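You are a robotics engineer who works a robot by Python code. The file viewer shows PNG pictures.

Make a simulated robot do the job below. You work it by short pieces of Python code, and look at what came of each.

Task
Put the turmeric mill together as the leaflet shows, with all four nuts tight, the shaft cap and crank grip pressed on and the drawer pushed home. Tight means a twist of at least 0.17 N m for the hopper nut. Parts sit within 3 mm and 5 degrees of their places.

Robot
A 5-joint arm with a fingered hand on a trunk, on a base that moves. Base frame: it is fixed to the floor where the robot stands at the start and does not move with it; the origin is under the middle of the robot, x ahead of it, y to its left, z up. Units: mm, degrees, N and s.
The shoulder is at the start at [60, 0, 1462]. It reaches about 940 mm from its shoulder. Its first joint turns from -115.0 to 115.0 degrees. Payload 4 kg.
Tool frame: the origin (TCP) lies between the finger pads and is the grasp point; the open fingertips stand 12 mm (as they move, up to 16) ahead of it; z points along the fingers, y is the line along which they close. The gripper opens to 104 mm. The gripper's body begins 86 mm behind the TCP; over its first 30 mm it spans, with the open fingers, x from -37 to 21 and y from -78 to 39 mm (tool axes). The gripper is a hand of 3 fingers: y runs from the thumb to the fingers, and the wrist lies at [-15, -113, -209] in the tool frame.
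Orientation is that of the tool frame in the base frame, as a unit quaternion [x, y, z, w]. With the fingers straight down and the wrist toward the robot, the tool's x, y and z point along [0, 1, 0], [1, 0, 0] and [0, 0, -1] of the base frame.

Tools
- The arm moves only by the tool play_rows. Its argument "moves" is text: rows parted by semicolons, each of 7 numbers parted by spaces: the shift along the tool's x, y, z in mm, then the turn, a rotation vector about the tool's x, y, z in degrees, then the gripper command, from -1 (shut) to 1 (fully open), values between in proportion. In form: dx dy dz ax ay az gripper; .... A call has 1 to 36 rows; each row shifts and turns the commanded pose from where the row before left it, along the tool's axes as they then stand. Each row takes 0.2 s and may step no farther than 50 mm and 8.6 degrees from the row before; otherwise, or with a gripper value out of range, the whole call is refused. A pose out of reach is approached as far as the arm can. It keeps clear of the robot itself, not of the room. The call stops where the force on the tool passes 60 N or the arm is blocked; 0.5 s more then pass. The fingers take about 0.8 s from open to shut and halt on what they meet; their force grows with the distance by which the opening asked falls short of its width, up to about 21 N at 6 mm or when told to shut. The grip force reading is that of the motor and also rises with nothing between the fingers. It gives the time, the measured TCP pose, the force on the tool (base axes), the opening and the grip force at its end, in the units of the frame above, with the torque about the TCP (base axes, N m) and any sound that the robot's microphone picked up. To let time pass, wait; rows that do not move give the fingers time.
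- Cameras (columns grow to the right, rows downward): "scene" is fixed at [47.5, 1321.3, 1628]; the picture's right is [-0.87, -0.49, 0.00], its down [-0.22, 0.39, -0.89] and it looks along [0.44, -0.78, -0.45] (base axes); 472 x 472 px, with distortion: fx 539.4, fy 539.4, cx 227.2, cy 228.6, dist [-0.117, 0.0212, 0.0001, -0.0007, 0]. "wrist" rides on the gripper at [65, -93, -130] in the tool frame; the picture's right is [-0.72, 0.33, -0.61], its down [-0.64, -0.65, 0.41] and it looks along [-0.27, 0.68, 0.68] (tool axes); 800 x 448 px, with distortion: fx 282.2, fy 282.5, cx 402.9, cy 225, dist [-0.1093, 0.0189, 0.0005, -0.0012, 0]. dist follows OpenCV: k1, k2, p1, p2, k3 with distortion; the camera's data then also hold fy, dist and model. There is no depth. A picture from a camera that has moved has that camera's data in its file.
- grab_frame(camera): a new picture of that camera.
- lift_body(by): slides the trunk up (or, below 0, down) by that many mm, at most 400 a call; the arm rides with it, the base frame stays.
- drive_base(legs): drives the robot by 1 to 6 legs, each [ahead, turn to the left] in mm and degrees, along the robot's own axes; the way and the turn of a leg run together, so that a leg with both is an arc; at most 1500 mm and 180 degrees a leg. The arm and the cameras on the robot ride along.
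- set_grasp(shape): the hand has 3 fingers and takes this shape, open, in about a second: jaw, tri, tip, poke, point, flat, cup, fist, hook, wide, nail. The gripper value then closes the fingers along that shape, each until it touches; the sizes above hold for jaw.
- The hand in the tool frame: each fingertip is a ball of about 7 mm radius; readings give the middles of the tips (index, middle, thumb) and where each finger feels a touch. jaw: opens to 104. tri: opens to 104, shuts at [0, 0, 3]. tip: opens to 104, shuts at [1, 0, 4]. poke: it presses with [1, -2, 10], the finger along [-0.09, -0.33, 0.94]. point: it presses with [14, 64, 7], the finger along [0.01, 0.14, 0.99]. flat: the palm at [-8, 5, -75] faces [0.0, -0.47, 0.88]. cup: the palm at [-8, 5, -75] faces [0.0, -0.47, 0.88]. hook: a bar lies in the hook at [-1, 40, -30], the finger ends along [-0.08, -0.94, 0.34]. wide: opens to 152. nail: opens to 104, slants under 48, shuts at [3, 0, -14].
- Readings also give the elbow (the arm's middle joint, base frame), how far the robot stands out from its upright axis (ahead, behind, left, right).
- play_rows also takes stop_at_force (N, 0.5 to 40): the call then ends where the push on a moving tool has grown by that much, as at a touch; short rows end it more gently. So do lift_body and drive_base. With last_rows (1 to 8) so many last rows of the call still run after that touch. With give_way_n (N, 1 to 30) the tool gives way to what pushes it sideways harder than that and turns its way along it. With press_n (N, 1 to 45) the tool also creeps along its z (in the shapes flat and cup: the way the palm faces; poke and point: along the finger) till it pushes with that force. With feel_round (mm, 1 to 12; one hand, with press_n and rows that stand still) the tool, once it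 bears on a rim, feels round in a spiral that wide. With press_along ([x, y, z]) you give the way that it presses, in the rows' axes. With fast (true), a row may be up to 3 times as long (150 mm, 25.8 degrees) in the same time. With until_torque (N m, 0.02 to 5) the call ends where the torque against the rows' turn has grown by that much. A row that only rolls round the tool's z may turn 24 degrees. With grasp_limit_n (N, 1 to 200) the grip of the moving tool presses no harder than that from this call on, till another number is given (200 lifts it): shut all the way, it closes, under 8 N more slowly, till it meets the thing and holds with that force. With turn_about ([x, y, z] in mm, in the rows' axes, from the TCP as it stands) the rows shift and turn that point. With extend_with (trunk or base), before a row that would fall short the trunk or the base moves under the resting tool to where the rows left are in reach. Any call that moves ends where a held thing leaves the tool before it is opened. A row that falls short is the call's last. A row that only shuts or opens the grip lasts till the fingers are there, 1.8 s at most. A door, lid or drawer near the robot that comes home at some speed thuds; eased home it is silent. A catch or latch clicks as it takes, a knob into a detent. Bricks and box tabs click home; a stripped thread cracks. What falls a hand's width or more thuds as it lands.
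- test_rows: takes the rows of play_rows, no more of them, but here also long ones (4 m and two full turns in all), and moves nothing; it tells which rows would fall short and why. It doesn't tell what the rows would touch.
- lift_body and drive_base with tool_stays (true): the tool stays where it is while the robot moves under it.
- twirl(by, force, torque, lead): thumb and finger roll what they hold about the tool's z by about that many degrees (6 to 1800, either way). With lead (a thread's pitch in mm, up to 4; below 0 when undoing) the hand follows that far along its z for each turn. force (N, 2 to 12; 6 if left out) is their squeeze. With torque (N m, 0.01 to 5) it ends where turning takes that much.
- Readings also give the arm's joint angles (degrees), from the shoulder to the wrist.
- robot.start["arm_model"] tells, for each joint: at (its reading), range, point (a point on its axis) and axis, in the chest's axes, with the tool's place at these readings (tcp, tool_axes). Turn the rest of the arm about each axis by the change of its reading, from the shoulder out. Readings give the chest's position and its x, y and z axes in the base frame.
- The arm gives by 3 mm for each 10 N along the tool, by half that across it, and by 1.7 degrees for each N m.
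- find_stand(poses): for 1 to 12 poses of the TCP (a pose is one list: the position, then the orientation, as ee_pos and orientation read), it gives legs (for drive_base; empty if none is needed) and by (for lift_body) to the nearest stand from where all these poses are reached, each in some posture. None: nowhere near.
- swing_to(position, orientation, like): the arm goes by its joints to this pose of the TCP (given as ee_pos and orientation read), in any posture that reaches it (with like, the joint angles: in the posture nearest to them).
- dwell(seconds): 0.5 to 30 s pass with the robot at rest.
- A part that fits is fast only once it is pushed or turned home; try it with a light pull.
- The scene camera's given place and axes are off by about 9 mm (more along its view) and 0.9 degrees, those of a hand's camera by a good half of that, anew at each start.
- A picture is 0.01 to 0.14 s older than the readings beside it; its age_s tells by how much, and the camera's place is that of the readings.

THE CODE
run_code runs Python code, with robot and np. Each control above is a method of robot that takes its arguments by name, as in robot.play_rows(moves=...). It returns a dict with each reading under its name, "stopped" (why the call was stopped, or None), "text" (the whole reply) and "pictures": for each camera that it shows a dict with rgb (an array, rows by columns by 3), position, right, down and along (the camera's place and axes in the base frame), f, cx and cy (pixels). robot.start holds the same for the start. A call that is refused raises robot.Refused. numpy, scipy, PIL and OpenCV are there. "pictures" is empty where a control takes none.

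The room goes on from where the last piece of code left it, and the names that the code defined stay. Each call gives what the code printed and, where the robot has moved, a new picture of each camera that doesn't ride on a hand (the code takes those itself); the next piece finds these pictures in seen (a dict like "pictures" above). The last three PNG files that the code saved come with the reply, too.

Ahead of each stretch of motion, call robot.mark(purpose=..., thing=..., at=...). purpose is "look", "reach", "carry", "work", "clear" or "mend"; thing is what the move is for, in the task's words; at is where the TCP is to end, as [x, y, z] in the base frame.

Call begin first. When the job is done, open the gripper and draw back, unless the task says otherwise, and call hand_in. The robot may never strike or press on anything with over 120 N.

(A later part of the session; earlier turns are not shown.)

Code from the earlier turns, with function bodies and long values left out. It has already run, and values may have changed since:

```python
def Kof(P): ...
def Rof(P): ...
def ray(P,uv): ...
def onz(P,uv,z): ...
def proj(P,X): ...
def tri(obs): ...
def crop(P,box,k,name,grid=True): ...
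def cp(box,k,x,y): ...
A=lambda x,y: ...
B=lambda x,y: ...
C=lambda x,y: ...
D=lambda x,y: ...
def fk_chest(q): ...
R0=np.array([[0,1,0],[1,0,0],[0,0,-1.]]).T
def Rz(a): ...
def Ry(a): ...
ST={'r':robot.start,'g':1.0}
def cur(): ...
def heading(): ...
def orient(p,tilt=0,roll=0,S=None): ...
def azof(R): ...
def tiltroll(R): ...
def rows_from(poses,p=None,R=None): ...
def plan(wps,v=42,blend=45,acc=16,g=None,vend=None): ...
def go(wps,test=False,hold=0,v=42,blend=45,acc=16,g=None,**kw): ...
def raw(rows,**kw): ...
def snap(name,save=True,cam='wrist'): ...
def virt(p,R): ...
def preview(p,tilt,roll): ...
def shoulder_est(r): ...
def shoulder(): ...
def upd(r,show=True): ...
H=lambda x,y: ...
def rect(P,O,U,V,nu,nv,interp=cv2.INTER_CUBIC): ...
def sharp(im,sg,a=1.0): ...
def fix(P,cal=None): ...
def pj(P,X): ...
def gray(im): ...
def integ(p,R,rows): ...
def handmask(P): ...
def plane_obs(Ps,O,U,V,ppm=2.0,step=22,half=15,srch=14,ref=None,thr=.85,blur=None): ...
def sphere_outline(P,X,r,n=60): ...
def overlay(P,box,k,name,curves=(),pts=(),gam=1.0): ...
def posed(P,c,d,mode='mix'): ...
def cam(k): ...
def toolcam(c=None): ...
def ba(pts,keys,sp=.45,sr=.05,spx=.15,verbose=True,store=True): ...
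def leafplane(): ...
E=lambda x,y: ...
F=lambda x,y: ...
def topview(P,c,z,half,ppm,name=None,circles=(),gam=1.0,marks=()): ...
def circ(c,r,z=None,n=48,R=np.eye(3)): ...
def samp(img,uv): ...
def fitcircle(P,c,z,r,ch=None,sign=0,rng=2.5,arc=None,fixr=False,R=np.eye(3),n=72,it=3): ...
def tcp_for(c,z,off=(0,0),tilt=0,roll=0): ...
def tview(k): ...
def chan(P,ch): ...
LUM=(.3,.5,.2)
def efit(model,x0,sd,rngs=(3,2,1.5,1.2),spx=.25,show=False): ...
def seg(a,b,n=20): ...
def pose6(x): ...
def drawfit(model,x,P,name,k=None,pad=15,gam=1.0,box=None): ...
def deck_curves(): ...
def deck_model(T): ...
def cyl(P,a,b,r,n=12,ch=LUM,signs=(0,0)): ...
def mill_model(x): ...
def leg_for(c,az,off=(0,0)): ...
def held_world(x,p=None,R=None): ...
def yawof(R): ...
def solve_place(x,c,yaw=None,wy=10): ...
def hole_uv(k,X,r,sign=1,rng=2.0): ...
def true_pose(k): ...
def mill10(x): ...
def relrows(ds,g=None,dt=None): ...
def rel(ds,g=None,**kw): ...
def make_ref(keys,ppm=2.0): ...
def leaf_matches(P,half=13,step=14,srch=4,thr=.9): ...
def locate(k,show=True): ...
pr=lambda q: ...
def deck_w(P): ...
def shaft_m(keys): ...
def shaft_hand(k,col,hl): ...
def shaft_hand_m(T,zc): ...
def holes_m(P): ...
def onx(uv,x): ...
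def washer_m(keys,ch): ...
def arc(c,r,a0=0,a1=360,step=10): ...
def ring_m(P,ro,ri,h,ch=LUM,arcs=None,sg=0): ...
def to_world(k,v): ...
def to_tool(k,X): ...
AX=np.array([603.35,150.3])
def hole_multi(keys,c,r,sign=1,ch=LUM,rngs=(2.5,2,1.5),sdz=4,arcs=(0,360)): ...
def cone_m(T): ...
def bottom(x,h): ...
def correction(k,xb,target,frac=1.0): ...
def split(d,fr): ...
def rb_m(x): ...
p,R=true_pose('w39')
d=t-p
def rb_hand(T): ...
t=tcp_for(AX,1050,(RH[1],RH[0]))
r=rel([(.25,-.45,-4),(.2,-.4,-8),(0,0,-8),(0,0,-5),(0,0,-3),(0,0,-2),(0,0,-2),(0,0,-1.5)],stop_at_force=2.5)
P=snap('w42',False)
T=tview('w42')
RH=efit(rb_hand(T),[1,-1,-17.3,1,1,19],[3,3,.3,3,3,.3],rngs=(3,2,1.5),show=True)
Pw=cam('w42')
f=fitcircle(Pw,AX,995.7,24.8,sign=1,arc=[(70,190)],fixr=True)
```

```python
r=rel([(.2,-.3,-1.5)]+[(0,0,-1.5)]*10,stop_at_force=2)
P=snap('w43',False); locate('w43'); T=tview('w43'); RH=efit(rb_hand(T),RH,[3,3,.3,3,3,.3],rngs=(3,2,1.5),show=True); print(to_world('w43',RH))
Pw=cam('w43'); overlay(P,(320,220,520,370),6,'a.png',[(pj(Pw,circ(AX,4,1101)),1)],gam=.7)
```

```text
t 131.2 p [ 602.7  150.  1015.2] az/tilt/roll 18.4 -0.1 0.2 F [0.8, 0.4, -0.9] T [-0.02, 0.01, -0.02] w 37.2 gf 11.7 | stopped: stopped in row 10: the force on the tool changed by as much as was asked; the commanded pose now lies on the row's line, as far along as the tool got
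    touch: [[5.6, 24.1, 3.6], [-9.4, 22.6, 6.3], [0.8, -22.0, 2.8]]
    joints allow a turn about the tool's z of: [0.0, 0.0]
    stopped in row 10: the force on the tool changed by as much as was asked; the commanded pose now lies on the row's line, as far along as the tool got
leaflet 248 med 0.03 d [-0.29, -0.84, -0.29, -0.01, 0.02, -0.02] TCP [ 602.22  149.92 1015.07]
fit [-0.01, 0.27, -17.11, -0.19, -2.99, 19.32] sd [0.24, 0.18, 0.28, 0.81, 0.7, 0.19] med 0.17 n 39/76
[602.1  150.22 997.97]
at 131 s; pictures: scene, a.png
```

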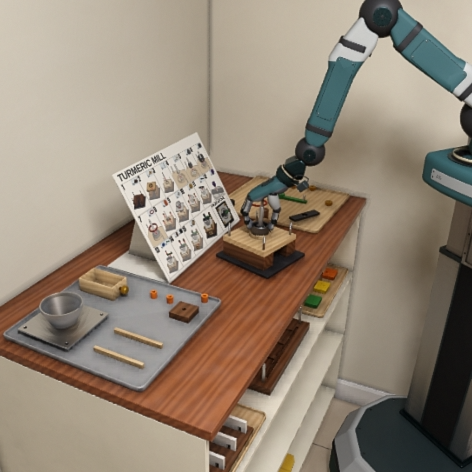

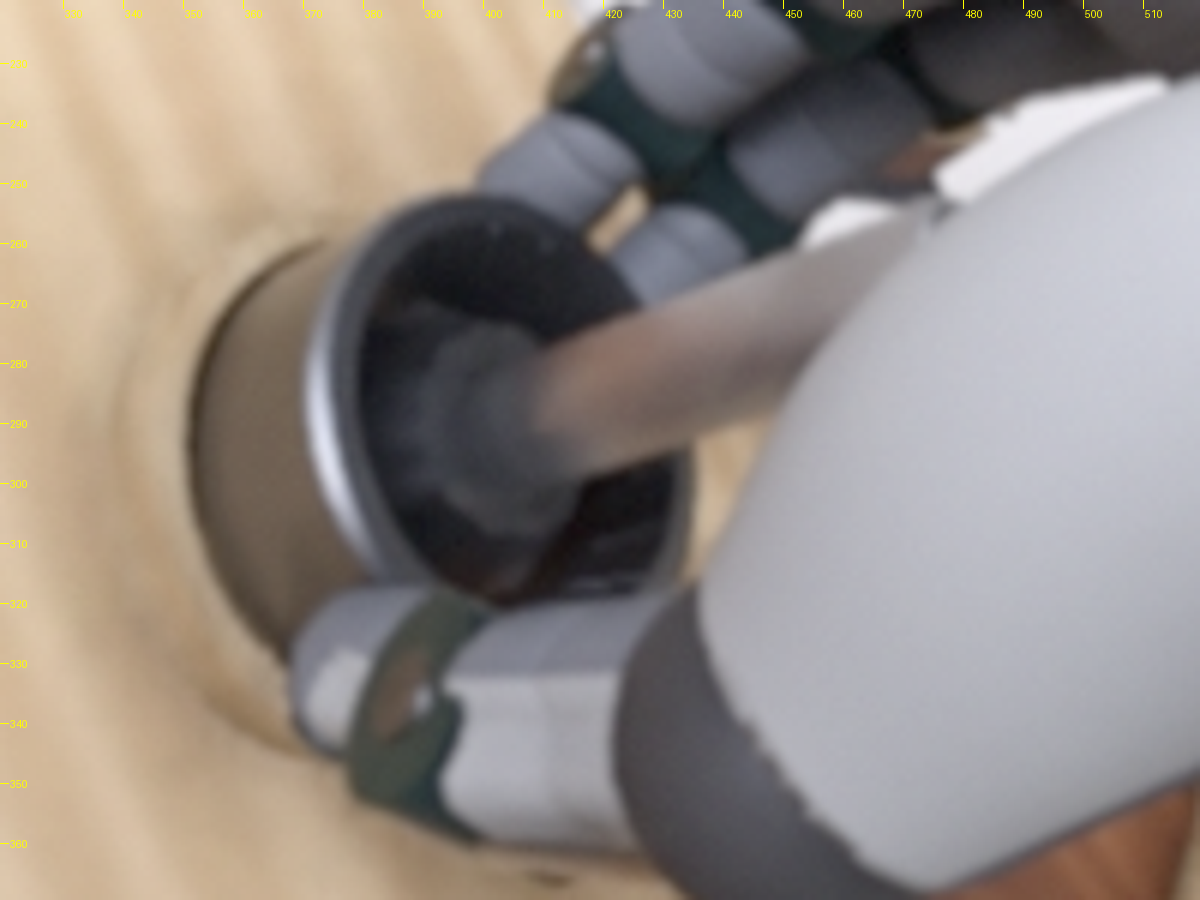

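```python
r=rel([(.4,0,.3,0,0,-1)])
robot.mark(purpose='clear',thing='ring burr',at=[603,150,1125])
r=rel([(0,0,0,0,0,.0),(0,0,0,0,0,.15),(0,0,4,0,0,.2),(0,0,14),(0,0,28),(0,0,32),(0,0,22),(0,0,9)])
P=snap('w44'); locate('w44')
Pw=cam('w44'); overlay(P,(270,270,400,370),9,'a.png',[(pj(Pw,circ(AX,4,1101)),1),(pj(Pw,circ(AX,24,1006)),0),(pj(Pw,circ(AX,29,995.5)),2)])
Sx=snap('s44',False,'scene'); crop(Sx,(215,190,305,280),11,'b.png')
```

```text
t 131.8 p [ 602.9  149.9 1015.4] az/tilt/roll 18.4 -0.1 0.2 F [-0.4, 0.0, -0.9] T [-0.02, 0.01, 0.05] w 37.2 gf 12.4 | stopped: None
    touch: [[4.5, 25.5, 4.5], [-9.0, 24.2, 5.4], [1.0, -22.5, 2.7]]
    joints allow a turn about the tool's z of: [0.0, 0.0]
t 134.7 p [ 602.8  150.2 1124.5] az/tilt/roll 18.4 -0.1 0.2 F [-0.3, 0.5, 0.5] T [0.03, -0.02, 0.0] w 61.2 gf 0.0 | stopped: None
    joints allow a turn about the tool's z of: [0.0, 0.0]
leaflet 298 med 0.04 d [-0.04, -0.33, -0.13, 0.0, -0.02, 0.03] TCP [ 602.52  149.83 1123.84]
at 135 s; pictures: scene, w44.png, a.png, b.png
```

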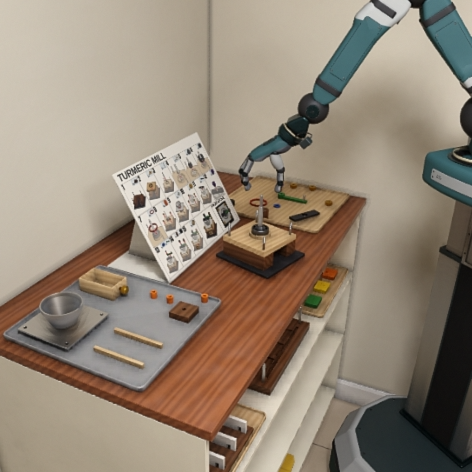

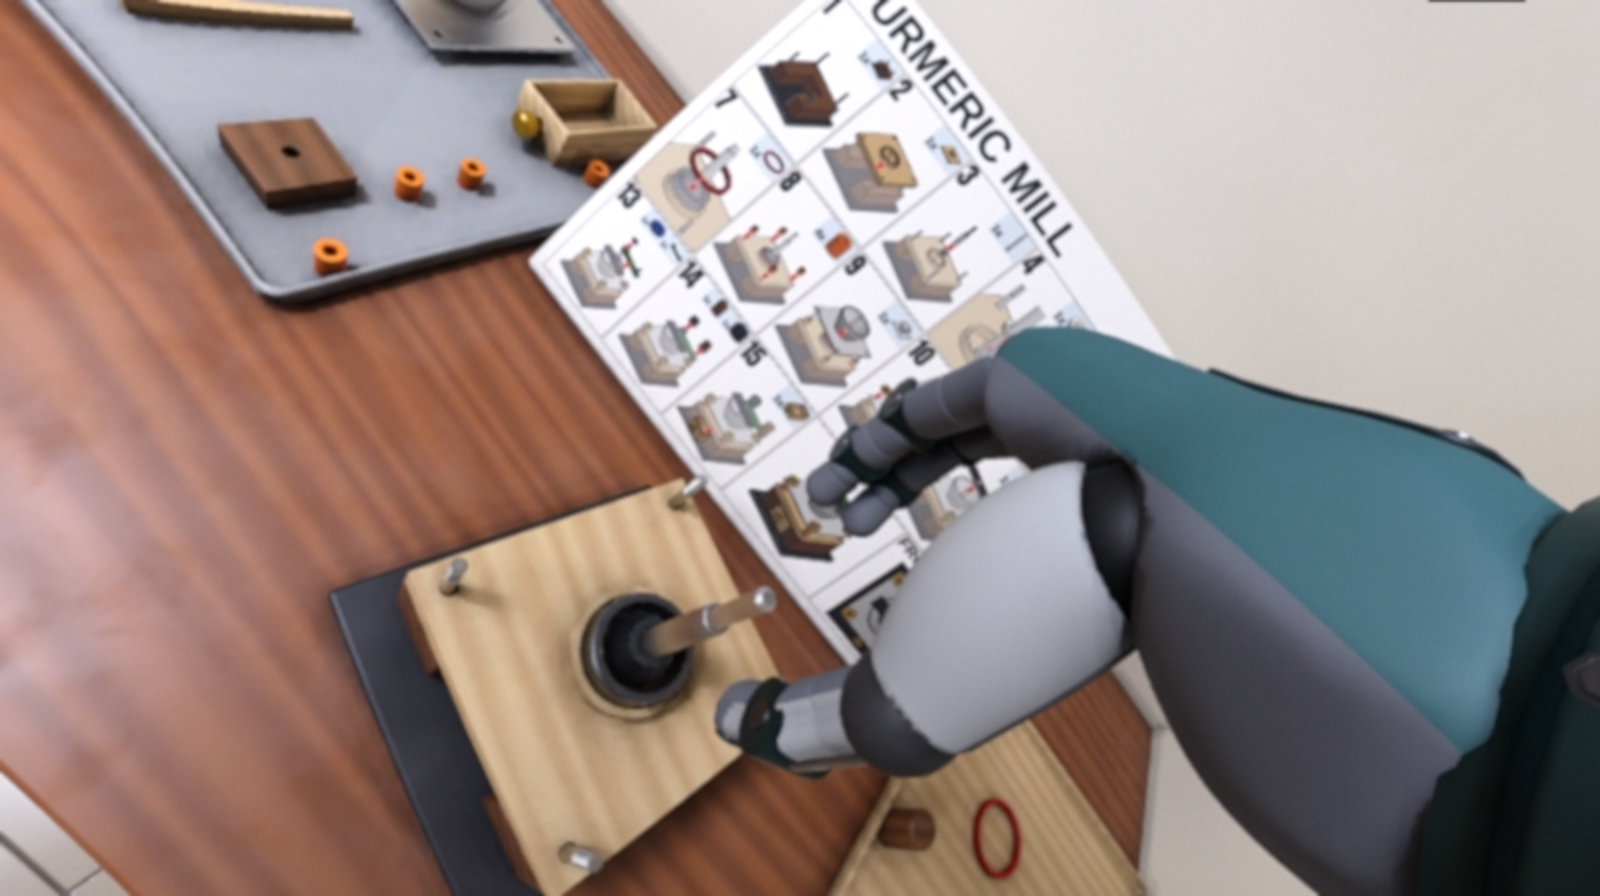

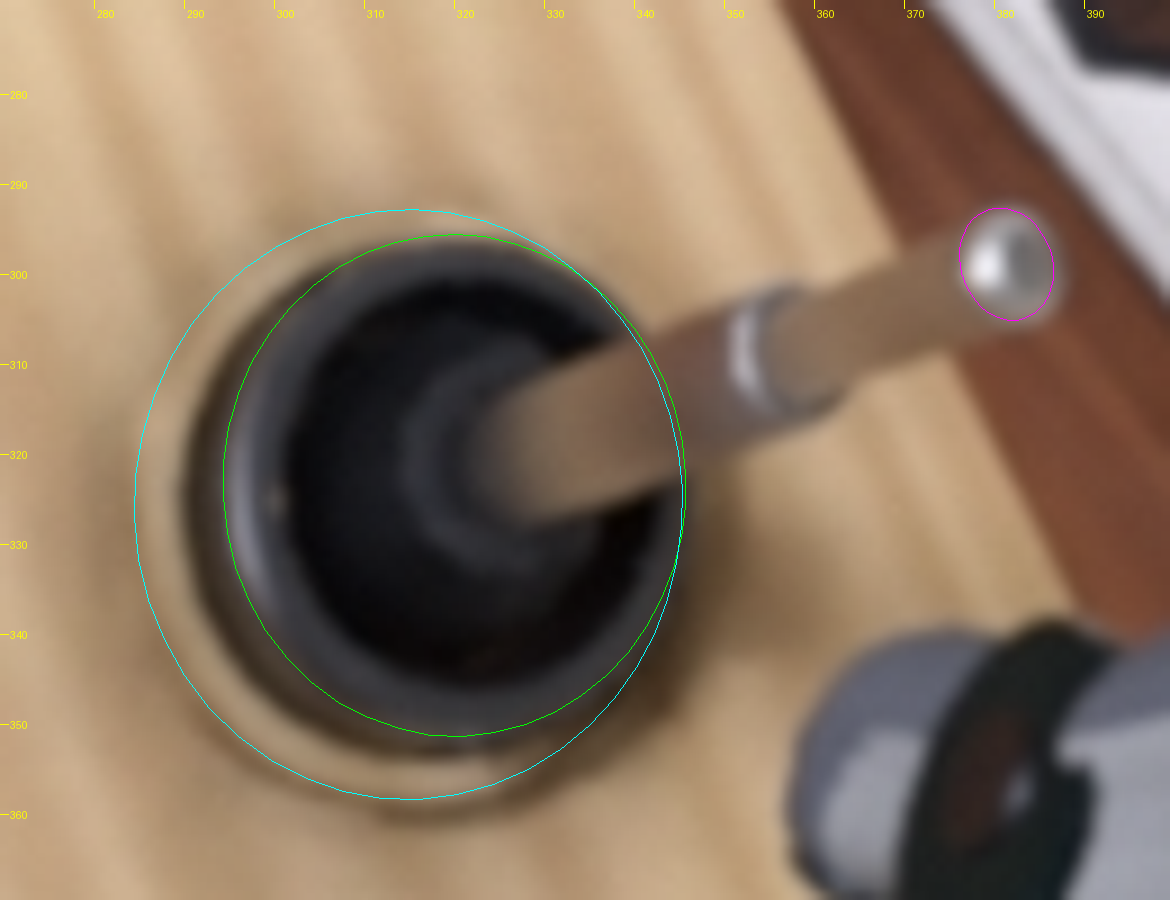

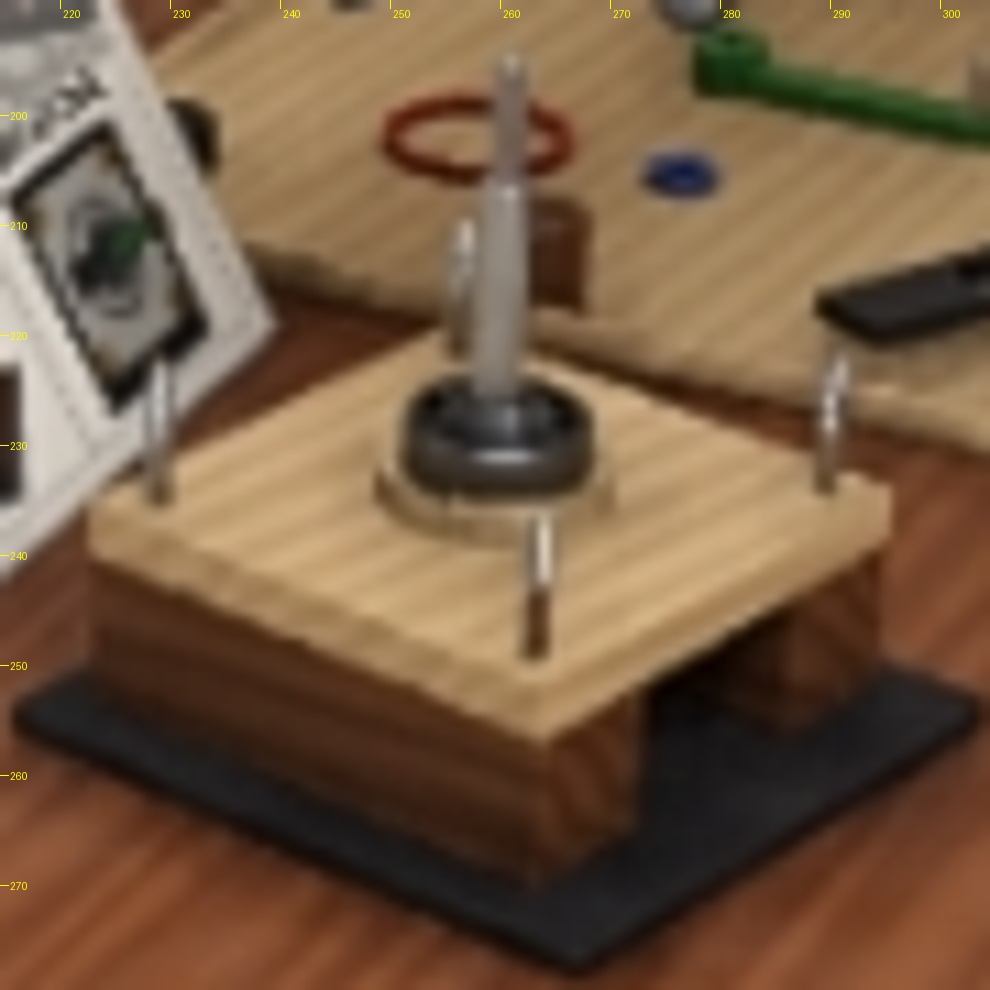

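```python
t=tcp_for((768,-171),965,(4,-.7))
robot.mark(purpose='reach',thing='red gasket ring',at=[t[0],t[1],925])
r=upd(robot.set_grasp(shape='nail')); ST['g']=1
r=go([(625,70,1122,0,0,.8),(t[0]-20,t[1]+15,1005,0,0,.25),(t[0],t[1],962,0,0,.25)],v=46,blend=50); print(r['fingertips'])
P=snap('w45'); locate('w45')
im=topview(cam('w45'),(740,-190),930,130,4,'a.png',[(772,-171.5,28.5),(706.8,-180,11),(727.7,-255.3,12),(838.6,-108.5,14)])
```

```text
t 135.6 p [ 602.6  150.  1124.9] az/tilt/roll 18.4 -0.1 0.2 F [-0.7, 0.7, 0.0] T [0.02, 0.0, -0.04] w 92.8 gf 0.1 | stopped: None
t 138.8 p [ 769.  -174.7  962.1] az/tilt/roll -14.1 -0.3 0.1 F [-0.4, -1.0, 0.6] T [-0.02, 0.0, 0.03] w 68.9 gf 12.1 | stopped: None
    joints allow a turn about the tool's z of: [0.0, 0.0]
[[-0.1, 35.5, 1.0], [-8.9, -3.0, -48.1], [-0.2, -37.3, 2.4]]
leaflet not seen
at 139 s; pictures: scene, w45.png, a.png
```

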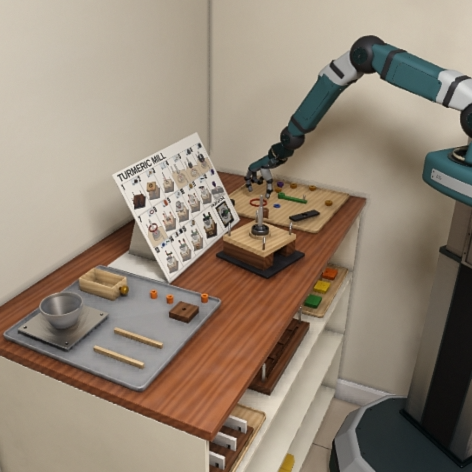

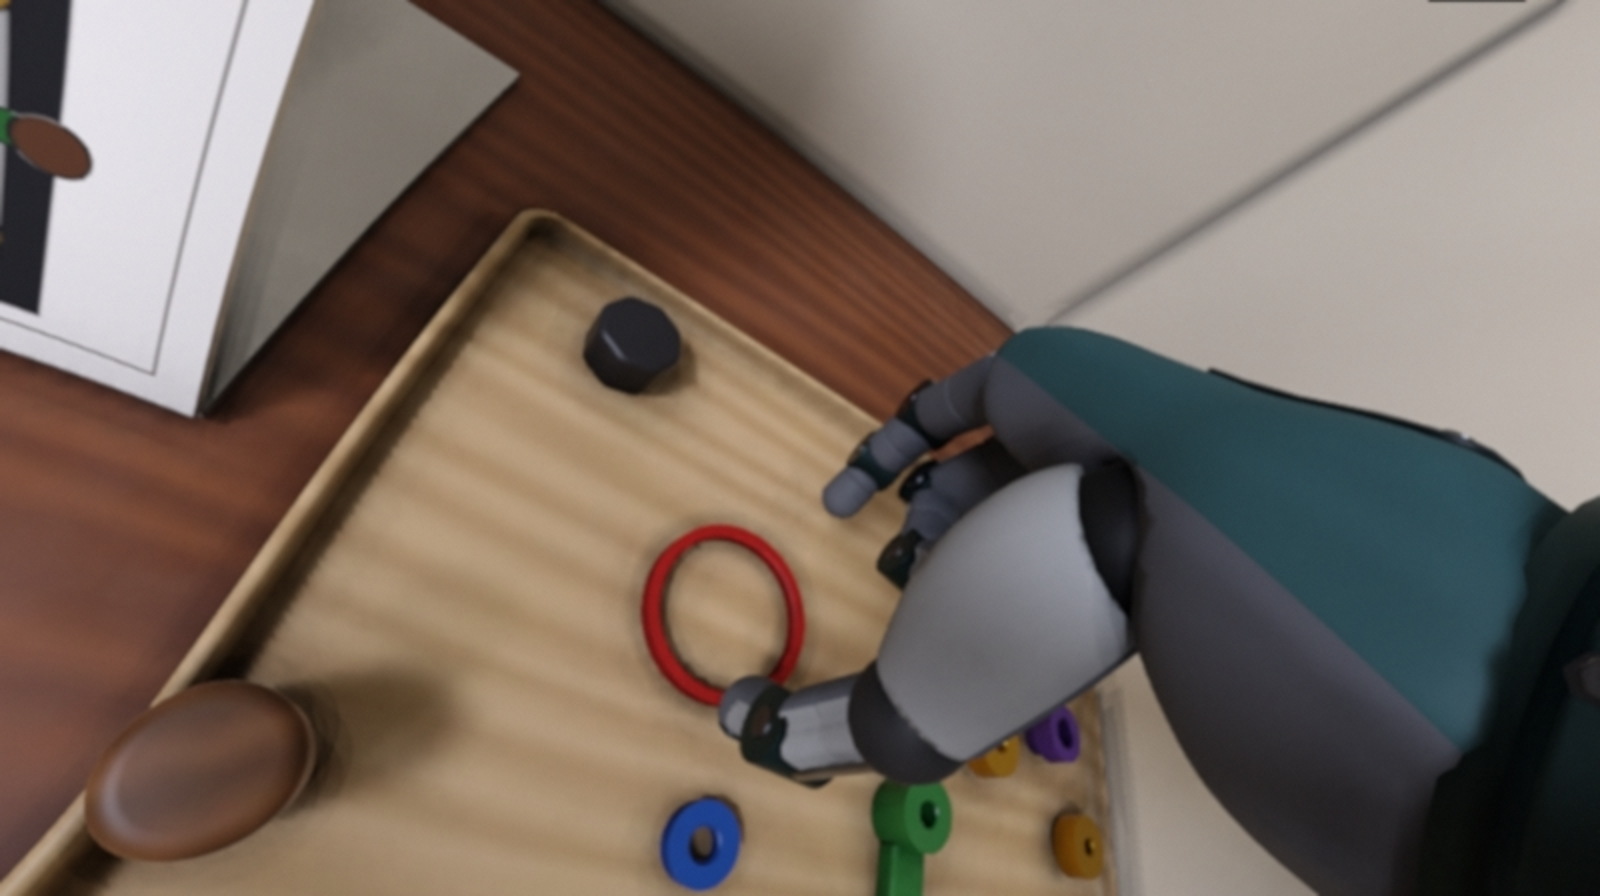

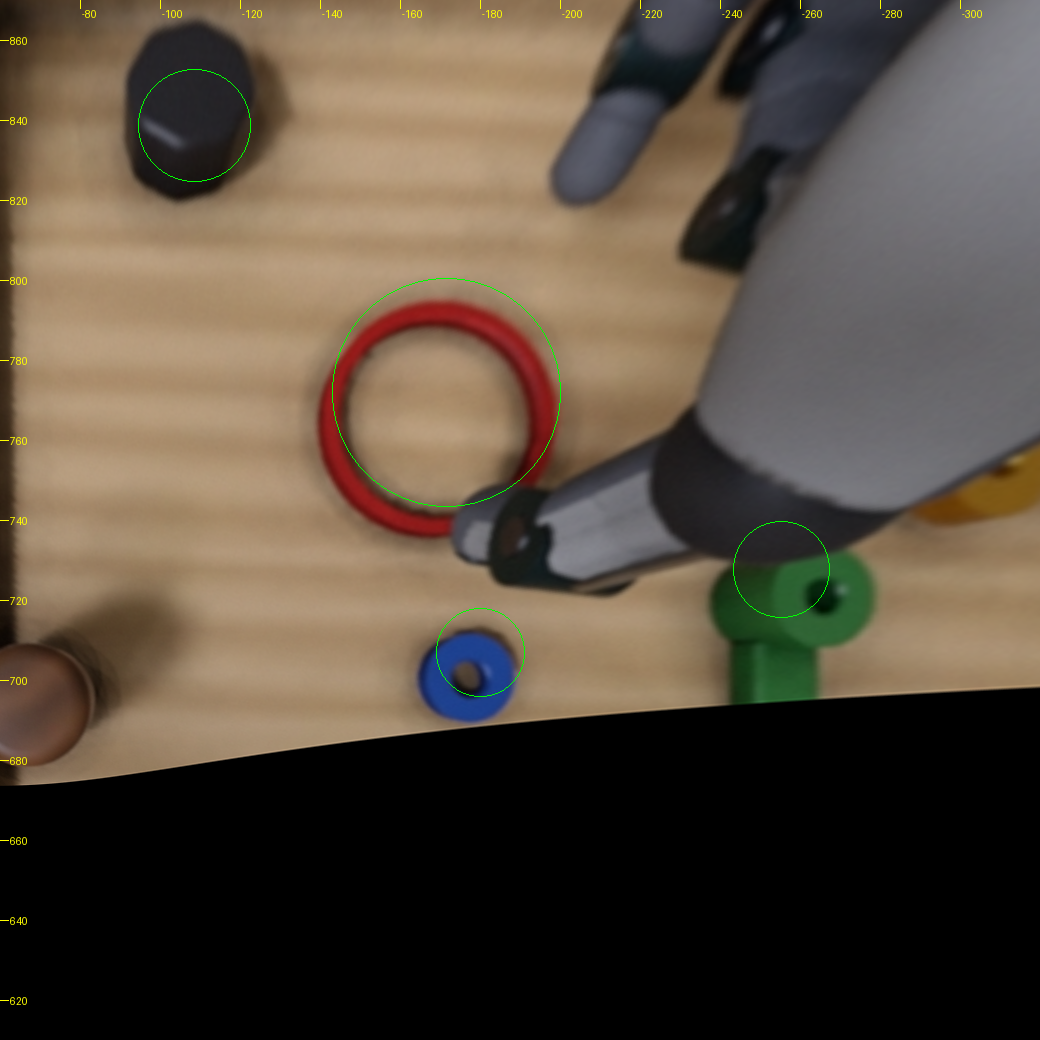

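```python
P=cam('w45'); REDC=(1,-1,0)
def gk_m(P,a):
    return lambda x:[(P,arc(x[:3],x[3],a-100,a+45,6),-1,REDC),(P,arc(x[:3],x[4],a+70,a+190,6),1,REDC),(P,arc(np.array(x[:3])-[0,0,x[5]],x[3],a+70,a+190,6),-1,REDC),(P,arc(np.array(x[:3])-[0,0,x[5]],x[4],a-100,a+30,6),1,REDC)]
GK=efit(gk_m(P,-14),[766,-169,930.7,28.4,25,4.4],[3,3,.3,1,1,.3],rngs=(4,3,2,1.5),show=True)
p,R=true_pose('w45'); t=tcp_for(GK,950,(2,-.7)); d=t-p; print(d)
r=rel([(d[0]*.3,d[1]*.3,d[2]*.25,.1,0,.12),(d[0]*.4,d[1]*.4,d[2]*.4,.1,0,.04),(d[0]*.3,d[1]*.3,d[2]*.35,.1,0,.04),(0,0,0),(0,0,0),(0,0,0)]); print(r['fingertips'])
P=snap('w46',False); crop(P,(310,190,490,410),5,'a.png')
```

```text
fit [765.42, -169.8, 930.7, 28.85, 25.29, 3.98] sd [0.13, 0.16, 0.3, 0.07, 0.08, 0.2] med 0.22 n 89/89
[ -3.17   3.17 -11.89]
t 140.3 p [ 766.5 -172.5  950.8] az/tilt/roll -14.0 0.6 -0.0 F [-0.6, 0.7, 1.0] T [0.01, 0.04, 0.02] w 53.3 gf 0.0 | stopped: None
    mean force: [0.48, 0.04, -0.12]
    joints allow a turn about the tool's z of: [0.0, 0.0]
[[-0.2, 34.1, -8.0], [-9.2, -3.5, -47.2], [0.0, -33.2, -9.7]]
at 140 s; pictures: scene, a.png
```

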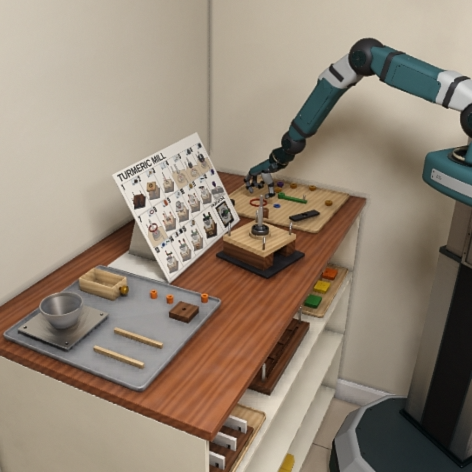

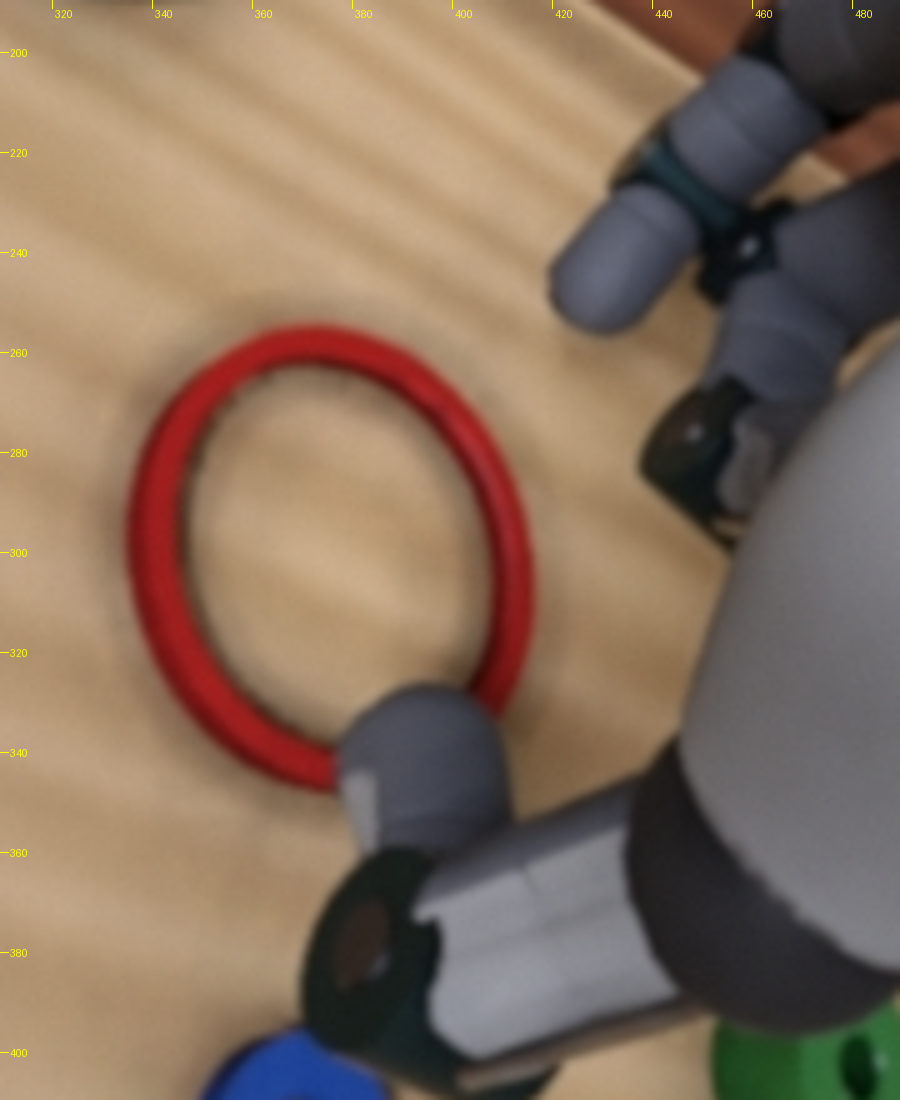

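```python
T=tview('w46'); zz=930.7-true_pose('w46')[0][2]; x=efit(gk_m(T,0),[-.7,2,zz,28.85,25.3,4],[3,3,.1,.1,.1,.1],show=True)
R=true_pose('w46')[1]; d=R@R0.T@np.array([x[0]-0.0,x[1]-1.8,0]); print(d)
r=rel([(d[0]*.5,d[1]*.5,-4,0,0,.1),(d[0]*.5,d[1]*.5,-6),(0,0,-3),(0,0,0)],g=.1); print(r['fingertips'])
P=snap('w47',False); T=tview('w47'); zz=930.7-true_pose('w47')[0][2]; x=efit(gk_m(T,0),[0,2,zz,28.85,25.3,4],[3,3,.1,.1,.1,.1],show=True); crop(P,(330,210,470,380),6,'a.png')
```

```text
fit [-1.11, 1.9, -19.44, 28.85, 25.18, 4.02] sd [0.07, 0.06, 0.1, 0.04, 0.05, 0.09] med 0.17 n 85/89
[-1.05  0.37 -0.01]
t 141.2 p [ 764.3 -172.5  936.8] az/tilt/roll -13.9 0.5 0.1 F [0.2, 0.0, -0.9] T [0.02, -0.02, 0.0] w 56.7 gf 0.0 | stopped: None
    joints allow a turn about the tool's z of: [0.0, 0.0]
[[0.1, 33.9, -6.4], [-9.2, -3.5, -47.2], [-0.2, -36.9, -7.2]]
fit [-0.34, 1.9, -6.38, 28.98, 25.18, 4.06] sd [0.08, 0.06, 0.1, 0.04, 0.05, 0.09] med 0.19 n 82/89
at 141 s; pictures: scene, a.png
```

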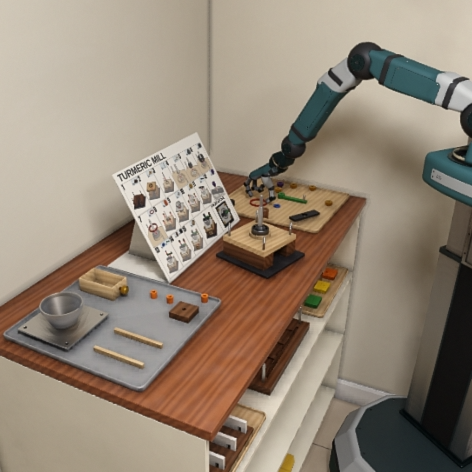

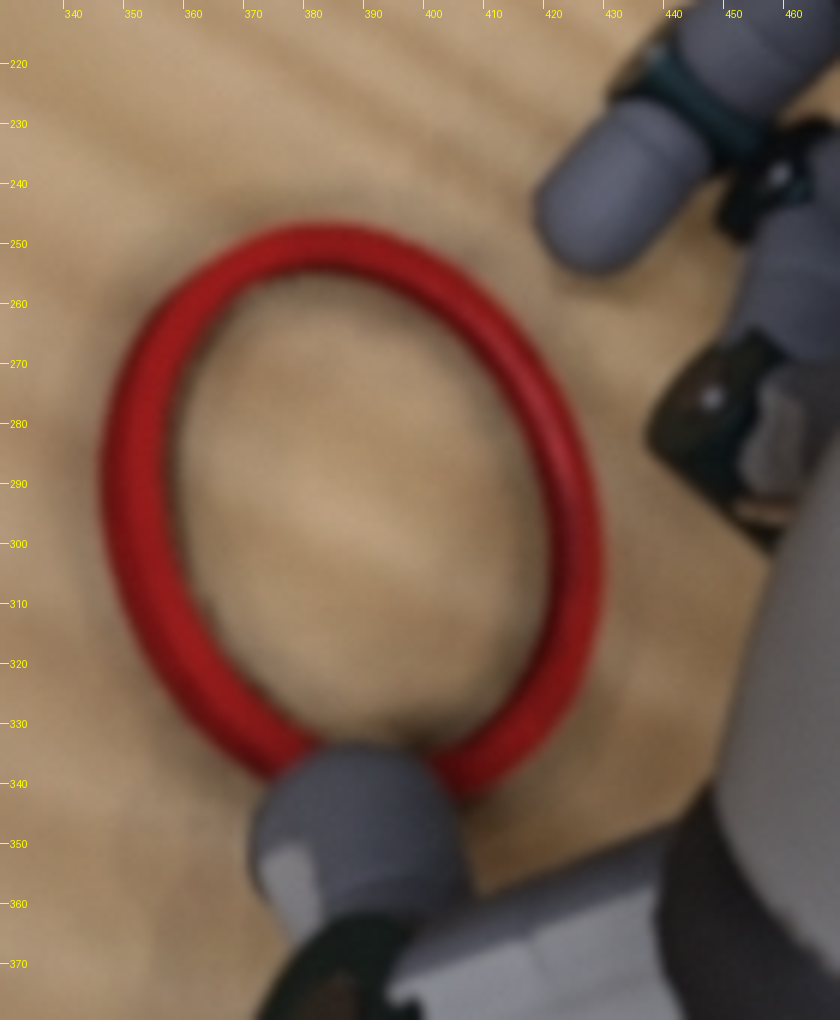

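```python
r=rel([(.3,0,-2),(.2,0,-2),(0,0,0),(0,0,0),(0,0,0),(0,0,0),(0,0,0)],press_n=3); print(r['fingertips'])
r=raw([[0,0,0,0,0,0,-1]]*2,press_n=3,grasp_limit_n=4); print(r['fingertips'])
P=snap('w48',False); crop(P,(340,210,480,380),6,'a.png')
```

```text
t 142.9 p [ 765.4 -172.3  925.5] az/tilt/roll -14.0 0.6 -0.0 F [0.5, -0.3, 2.4] T [0.03, 0.1, -0.03] w 56.7 gf 0.1 | stopped: None
    mean force: [0.11, -0.17, 0.58]
    touch: [-, -, [-3.8, -33.8, 1.3]]
    joints allow a turn about the tool's z of: [0.0, 0.0]
[[0.1, 33.9, -6.4], [-9.2, -3.5, -47.2], [0.3, -36.3, -9.2]]
t 144.3 p [ 766.1 -171.7  923.6] az/tilt/roll -13.9 0.5 0.1 F [1.0, 0.6, 2.4] T [0.02, 0.01, -0.04] w 49.4 gf 3.6 | stopped: None
    mean force: [-0.18, -0.33, 2.61]
    touch: [[-2.8, 27.5, -6.6], -, [-1.1, -28.3, -6.4]]
    joints allow a turn about the tool's z of: [0.0, 0.0]
[[1.8, 31.1, -14.2], [-8.4, -4.0, -54.0], [1.2, -32.8, -13.1]]
at 144 s; pictures: scene, a.png
```

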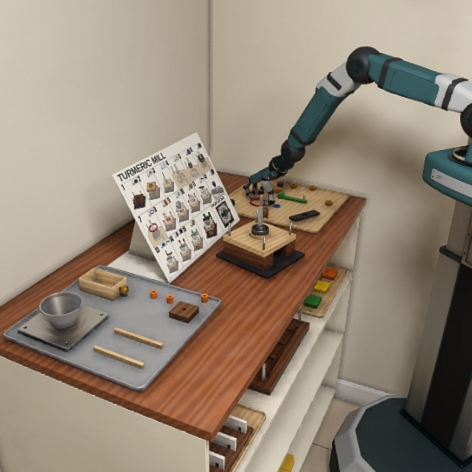

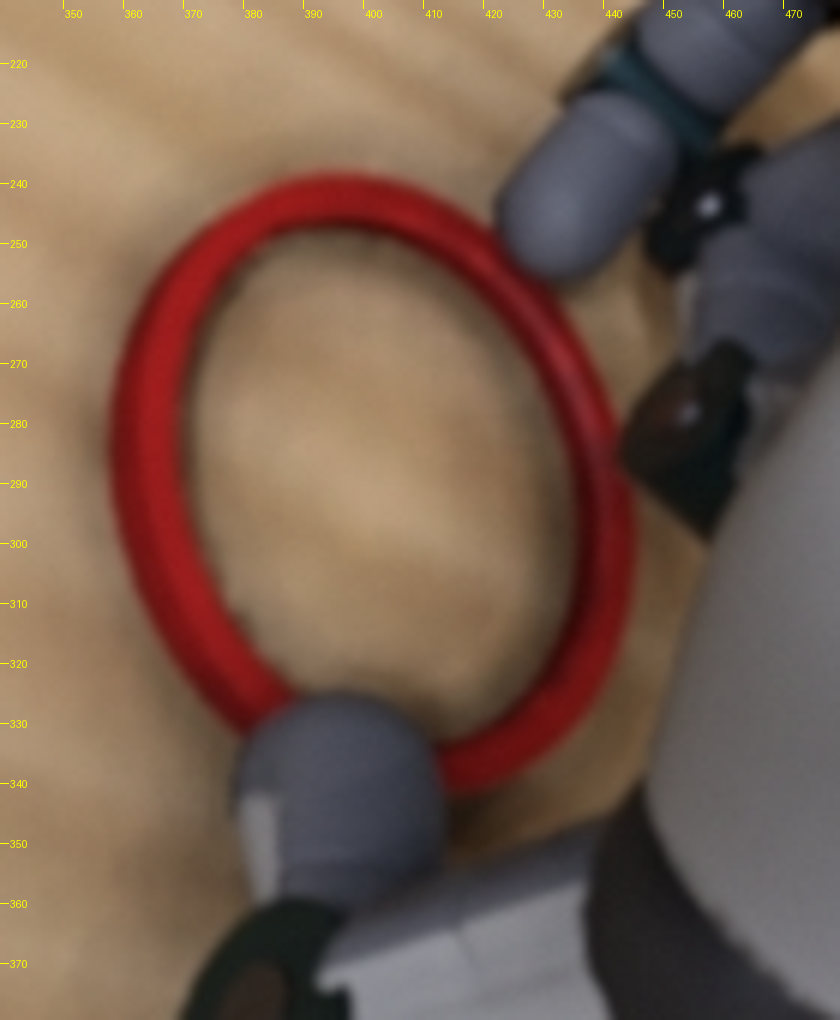

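```python
robot.mark(purpose='mend',thing='red gasket ring',at=[766,-172,922])
r=rel([(0,0,4,0,0,-1),(0,0,3,0,0,.02),(0,0,0),(0,0,0)],g=.02); print(r['fingertips'])
P=snap('w49',False); T=tview('w49'); zz=930.7-true_pose('w49')[0][2]; x=efit(gk_m(T,0),[0,2,zz,28.85,25.3,4],[3,3,.1,.1,.1,.1],show=True); crop(P,(330,210,470,380),6,'a.png')
```

```text
t 145.6 p [ 765.4 -172.3  928.9] az/tilt/roll -14.0 0.6 -0.0 F [-0.7, -0.1, 0.5] T [0.01, -0.02, 0.0] w 53.0 gf 0.0 | stopped: None
    mean force: [0.14, -0.09, 0.06]
    joints allow a turn about the tool's z of: [0.0, 0.0]
[[1.6, 32.7, -10.4], [-8.6, -4.3, -48.6], [-0.6, -34.6, -11.1]]
fit [-1.55, 1.43, 1.53, 28.96, 25.06, 4.14] sd [0.08, 0.07, 0.1, 0.04, 0.05, 0.08] med 0.17 n 80/89
at 146 s; pictures: scene, a.png
```

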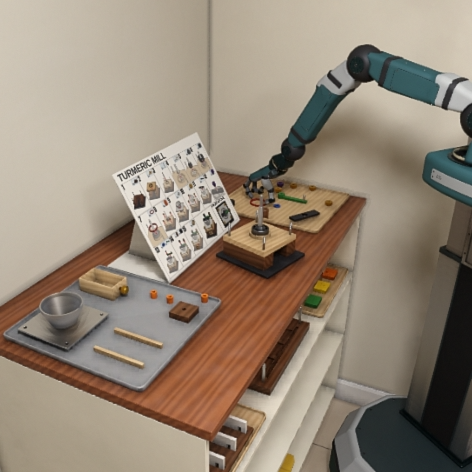

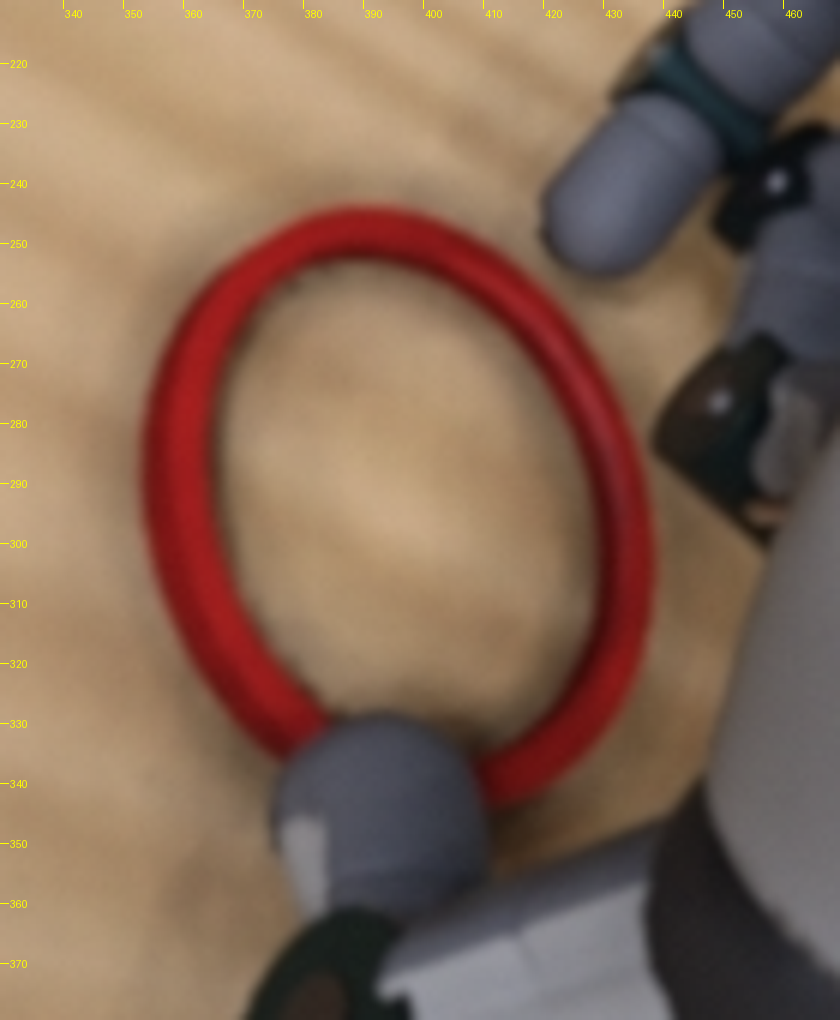

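```python
r=rel([(-.9,.25,-1),(0,0,-1),(0,0,0),(0,0,0),(0,0,0),(0,0,0),(0,0,0)],press_n=6); print(r['fingertips'])
P=snap('w50',False); T=tview('w50'); zz=930.7-true_pose('w50')[0][2]; x=efit(gk_m(T,0),[0,2,zz,28.85,25.3,4],[3,3,.1,.1,.1,.1],show=True); crop(P,(340,210,480,380),6,'a.png')
```

```text
t 147.4 p [ 765.  -171.2  923. ] az/tilt/roll -13.9 0.6 0.2 F [0.7, 2.2, 7.0] T [0.03, 0.09, -0.07] w 53.4 gf 0.0 | stopped: None
    mean force: [-0.55, 1.34, 6.25]
    touch: [[2.5, 30.4, -4.4], -, [-3.1, -30.7, -3.1]]
    joints allow a turn about the tool's z of: [0.0, 0.0]
[[-0.3, 33.6, -10.0], [-8.8, -4.3, -46.7], [-0.6, -34.6, -11.1]]
fit [-1.1, 0.95, 8.64, 28.91, 25.17, 4.12] sd [0.09, 0.07, 0.1, 0.05, 0.05, 0.09] med 0.19 n 73/89
at 147 s; pictures: scene, a.png
```

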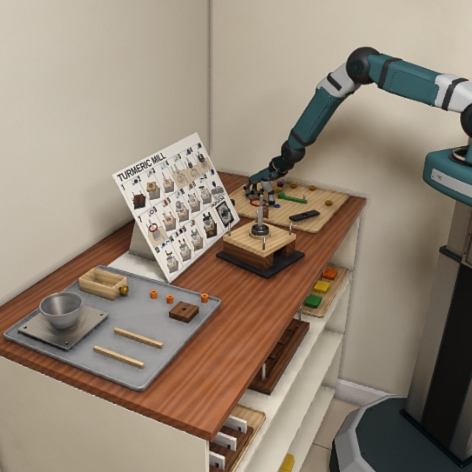

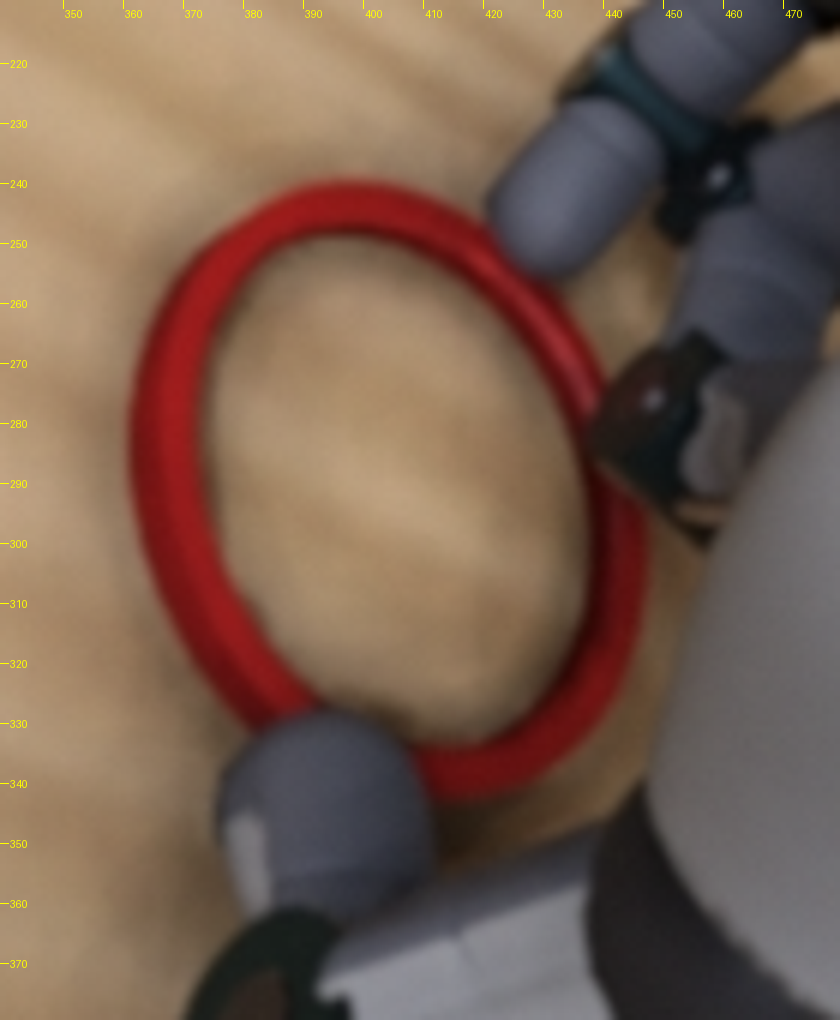

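```python
r=raw([[0,0,0,0,0,0,-1]]*2,press_n=6,grasp_limit_n=4); print(r['fingertips'])
P=snap('w51',False); T=tview('w51'); zz=930.7-true_pose('w51')[0][2]; x=efit(gk_m(T,0),[0,1,zz,28.85,25.3,4],[3,3,1,.1,.1,.1],show=True); crop(P,(340,210,480,380),6,'a.png')
```

```text
t 148.3 p [ 764.9 -171.4  923.2] az/tilt/roll -14.0 0.6 0.1 F [-0.7, -0.1, 4.5] T [-0.03, 0.07, -0.03] w 53.4 gf 3.8 | stopped: None
    mean force: [-0.14, 0.53, 5.3]
    touch: [[0.8, 29.5, -5.7], -, [-2.0, -29.3, -5.6]]
    joints allow a turn about the tool's z of: [0.0, 0.0]
[[0.8, 33.3, -9.8], [-7.5, -4.2, -52.2], [-0.2, -33.5, -11.5]]
fit [-1.1, 0.9, 8.29, 28.92, 25.2, 4.13] sd [0.24, 0.17, 0.32, 0.08, 0.07, 0.09] med 0.20 n 77/89
at 148 s; pictures: scene, a.png
```

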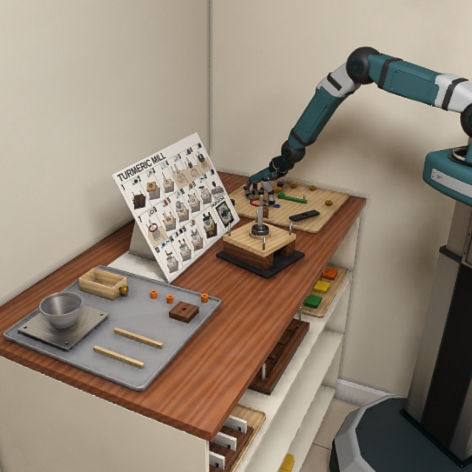

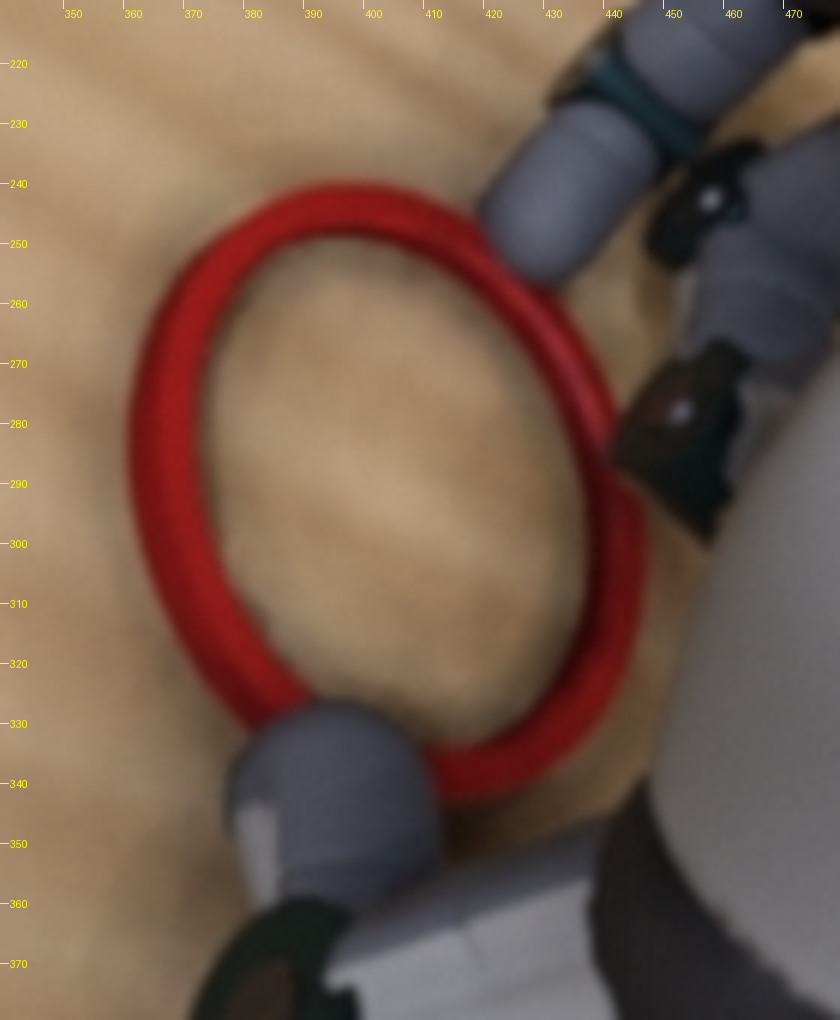

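```python
robot.mark(purpose='carry',thing='red gasket ring',at=[603,149,1020])
r=rel([(0,0,1.5),(0,0,2.5),(0,0,4),(0,0,8),(0,0,8),(0,0,8)]); print(r['fingertips'])
P=snap('w52',False); T=tview('w52')
GA=[('to',-60,-20,-1),('to',20,45,-1),('ti',60,150,1),('bo',60,150,-1),('bi',-130,-95,1),('bi',-60,40,1),('to',-130,-100,-1)]
m=ring_m(T,28.9,25.2,4.1,REDC,GA); GH=efit(m,[-1,1,8.3,0,0],[3,3,2,6,4],rngs=(5,4,3,2,1.5),show=True); drawfit(m,GH,T,'a.png',pad=25)
```

```text
t 150.0 p [ 764.1 -172.   952.2] az/tilt/roll -14.0 0.6 -0.0 F [-0.3, 0.4, -1.4] T [0.01, 0.0, -0.02] w 52.9 gf 3.8 | stopped: None
    touch: [[-4.3, 27.8, -4.1], -, [-3.5, -27.8, -2.6]]
    joints allow a turn about the tool's z of: [0.0, 0.0]
[[0.8, 30.7, -10.8], [-8.9, -5.2, -55.1], [-0.2, -32.4, -11.6]]
fit [-0.18, 0.45, 4.04, -4.23, 0.55] sd [0.17, 0.11, 0.22, 0.26, 0.24] med 0.22 n 56/56
at 150 s; pictures: scene, a.png
```

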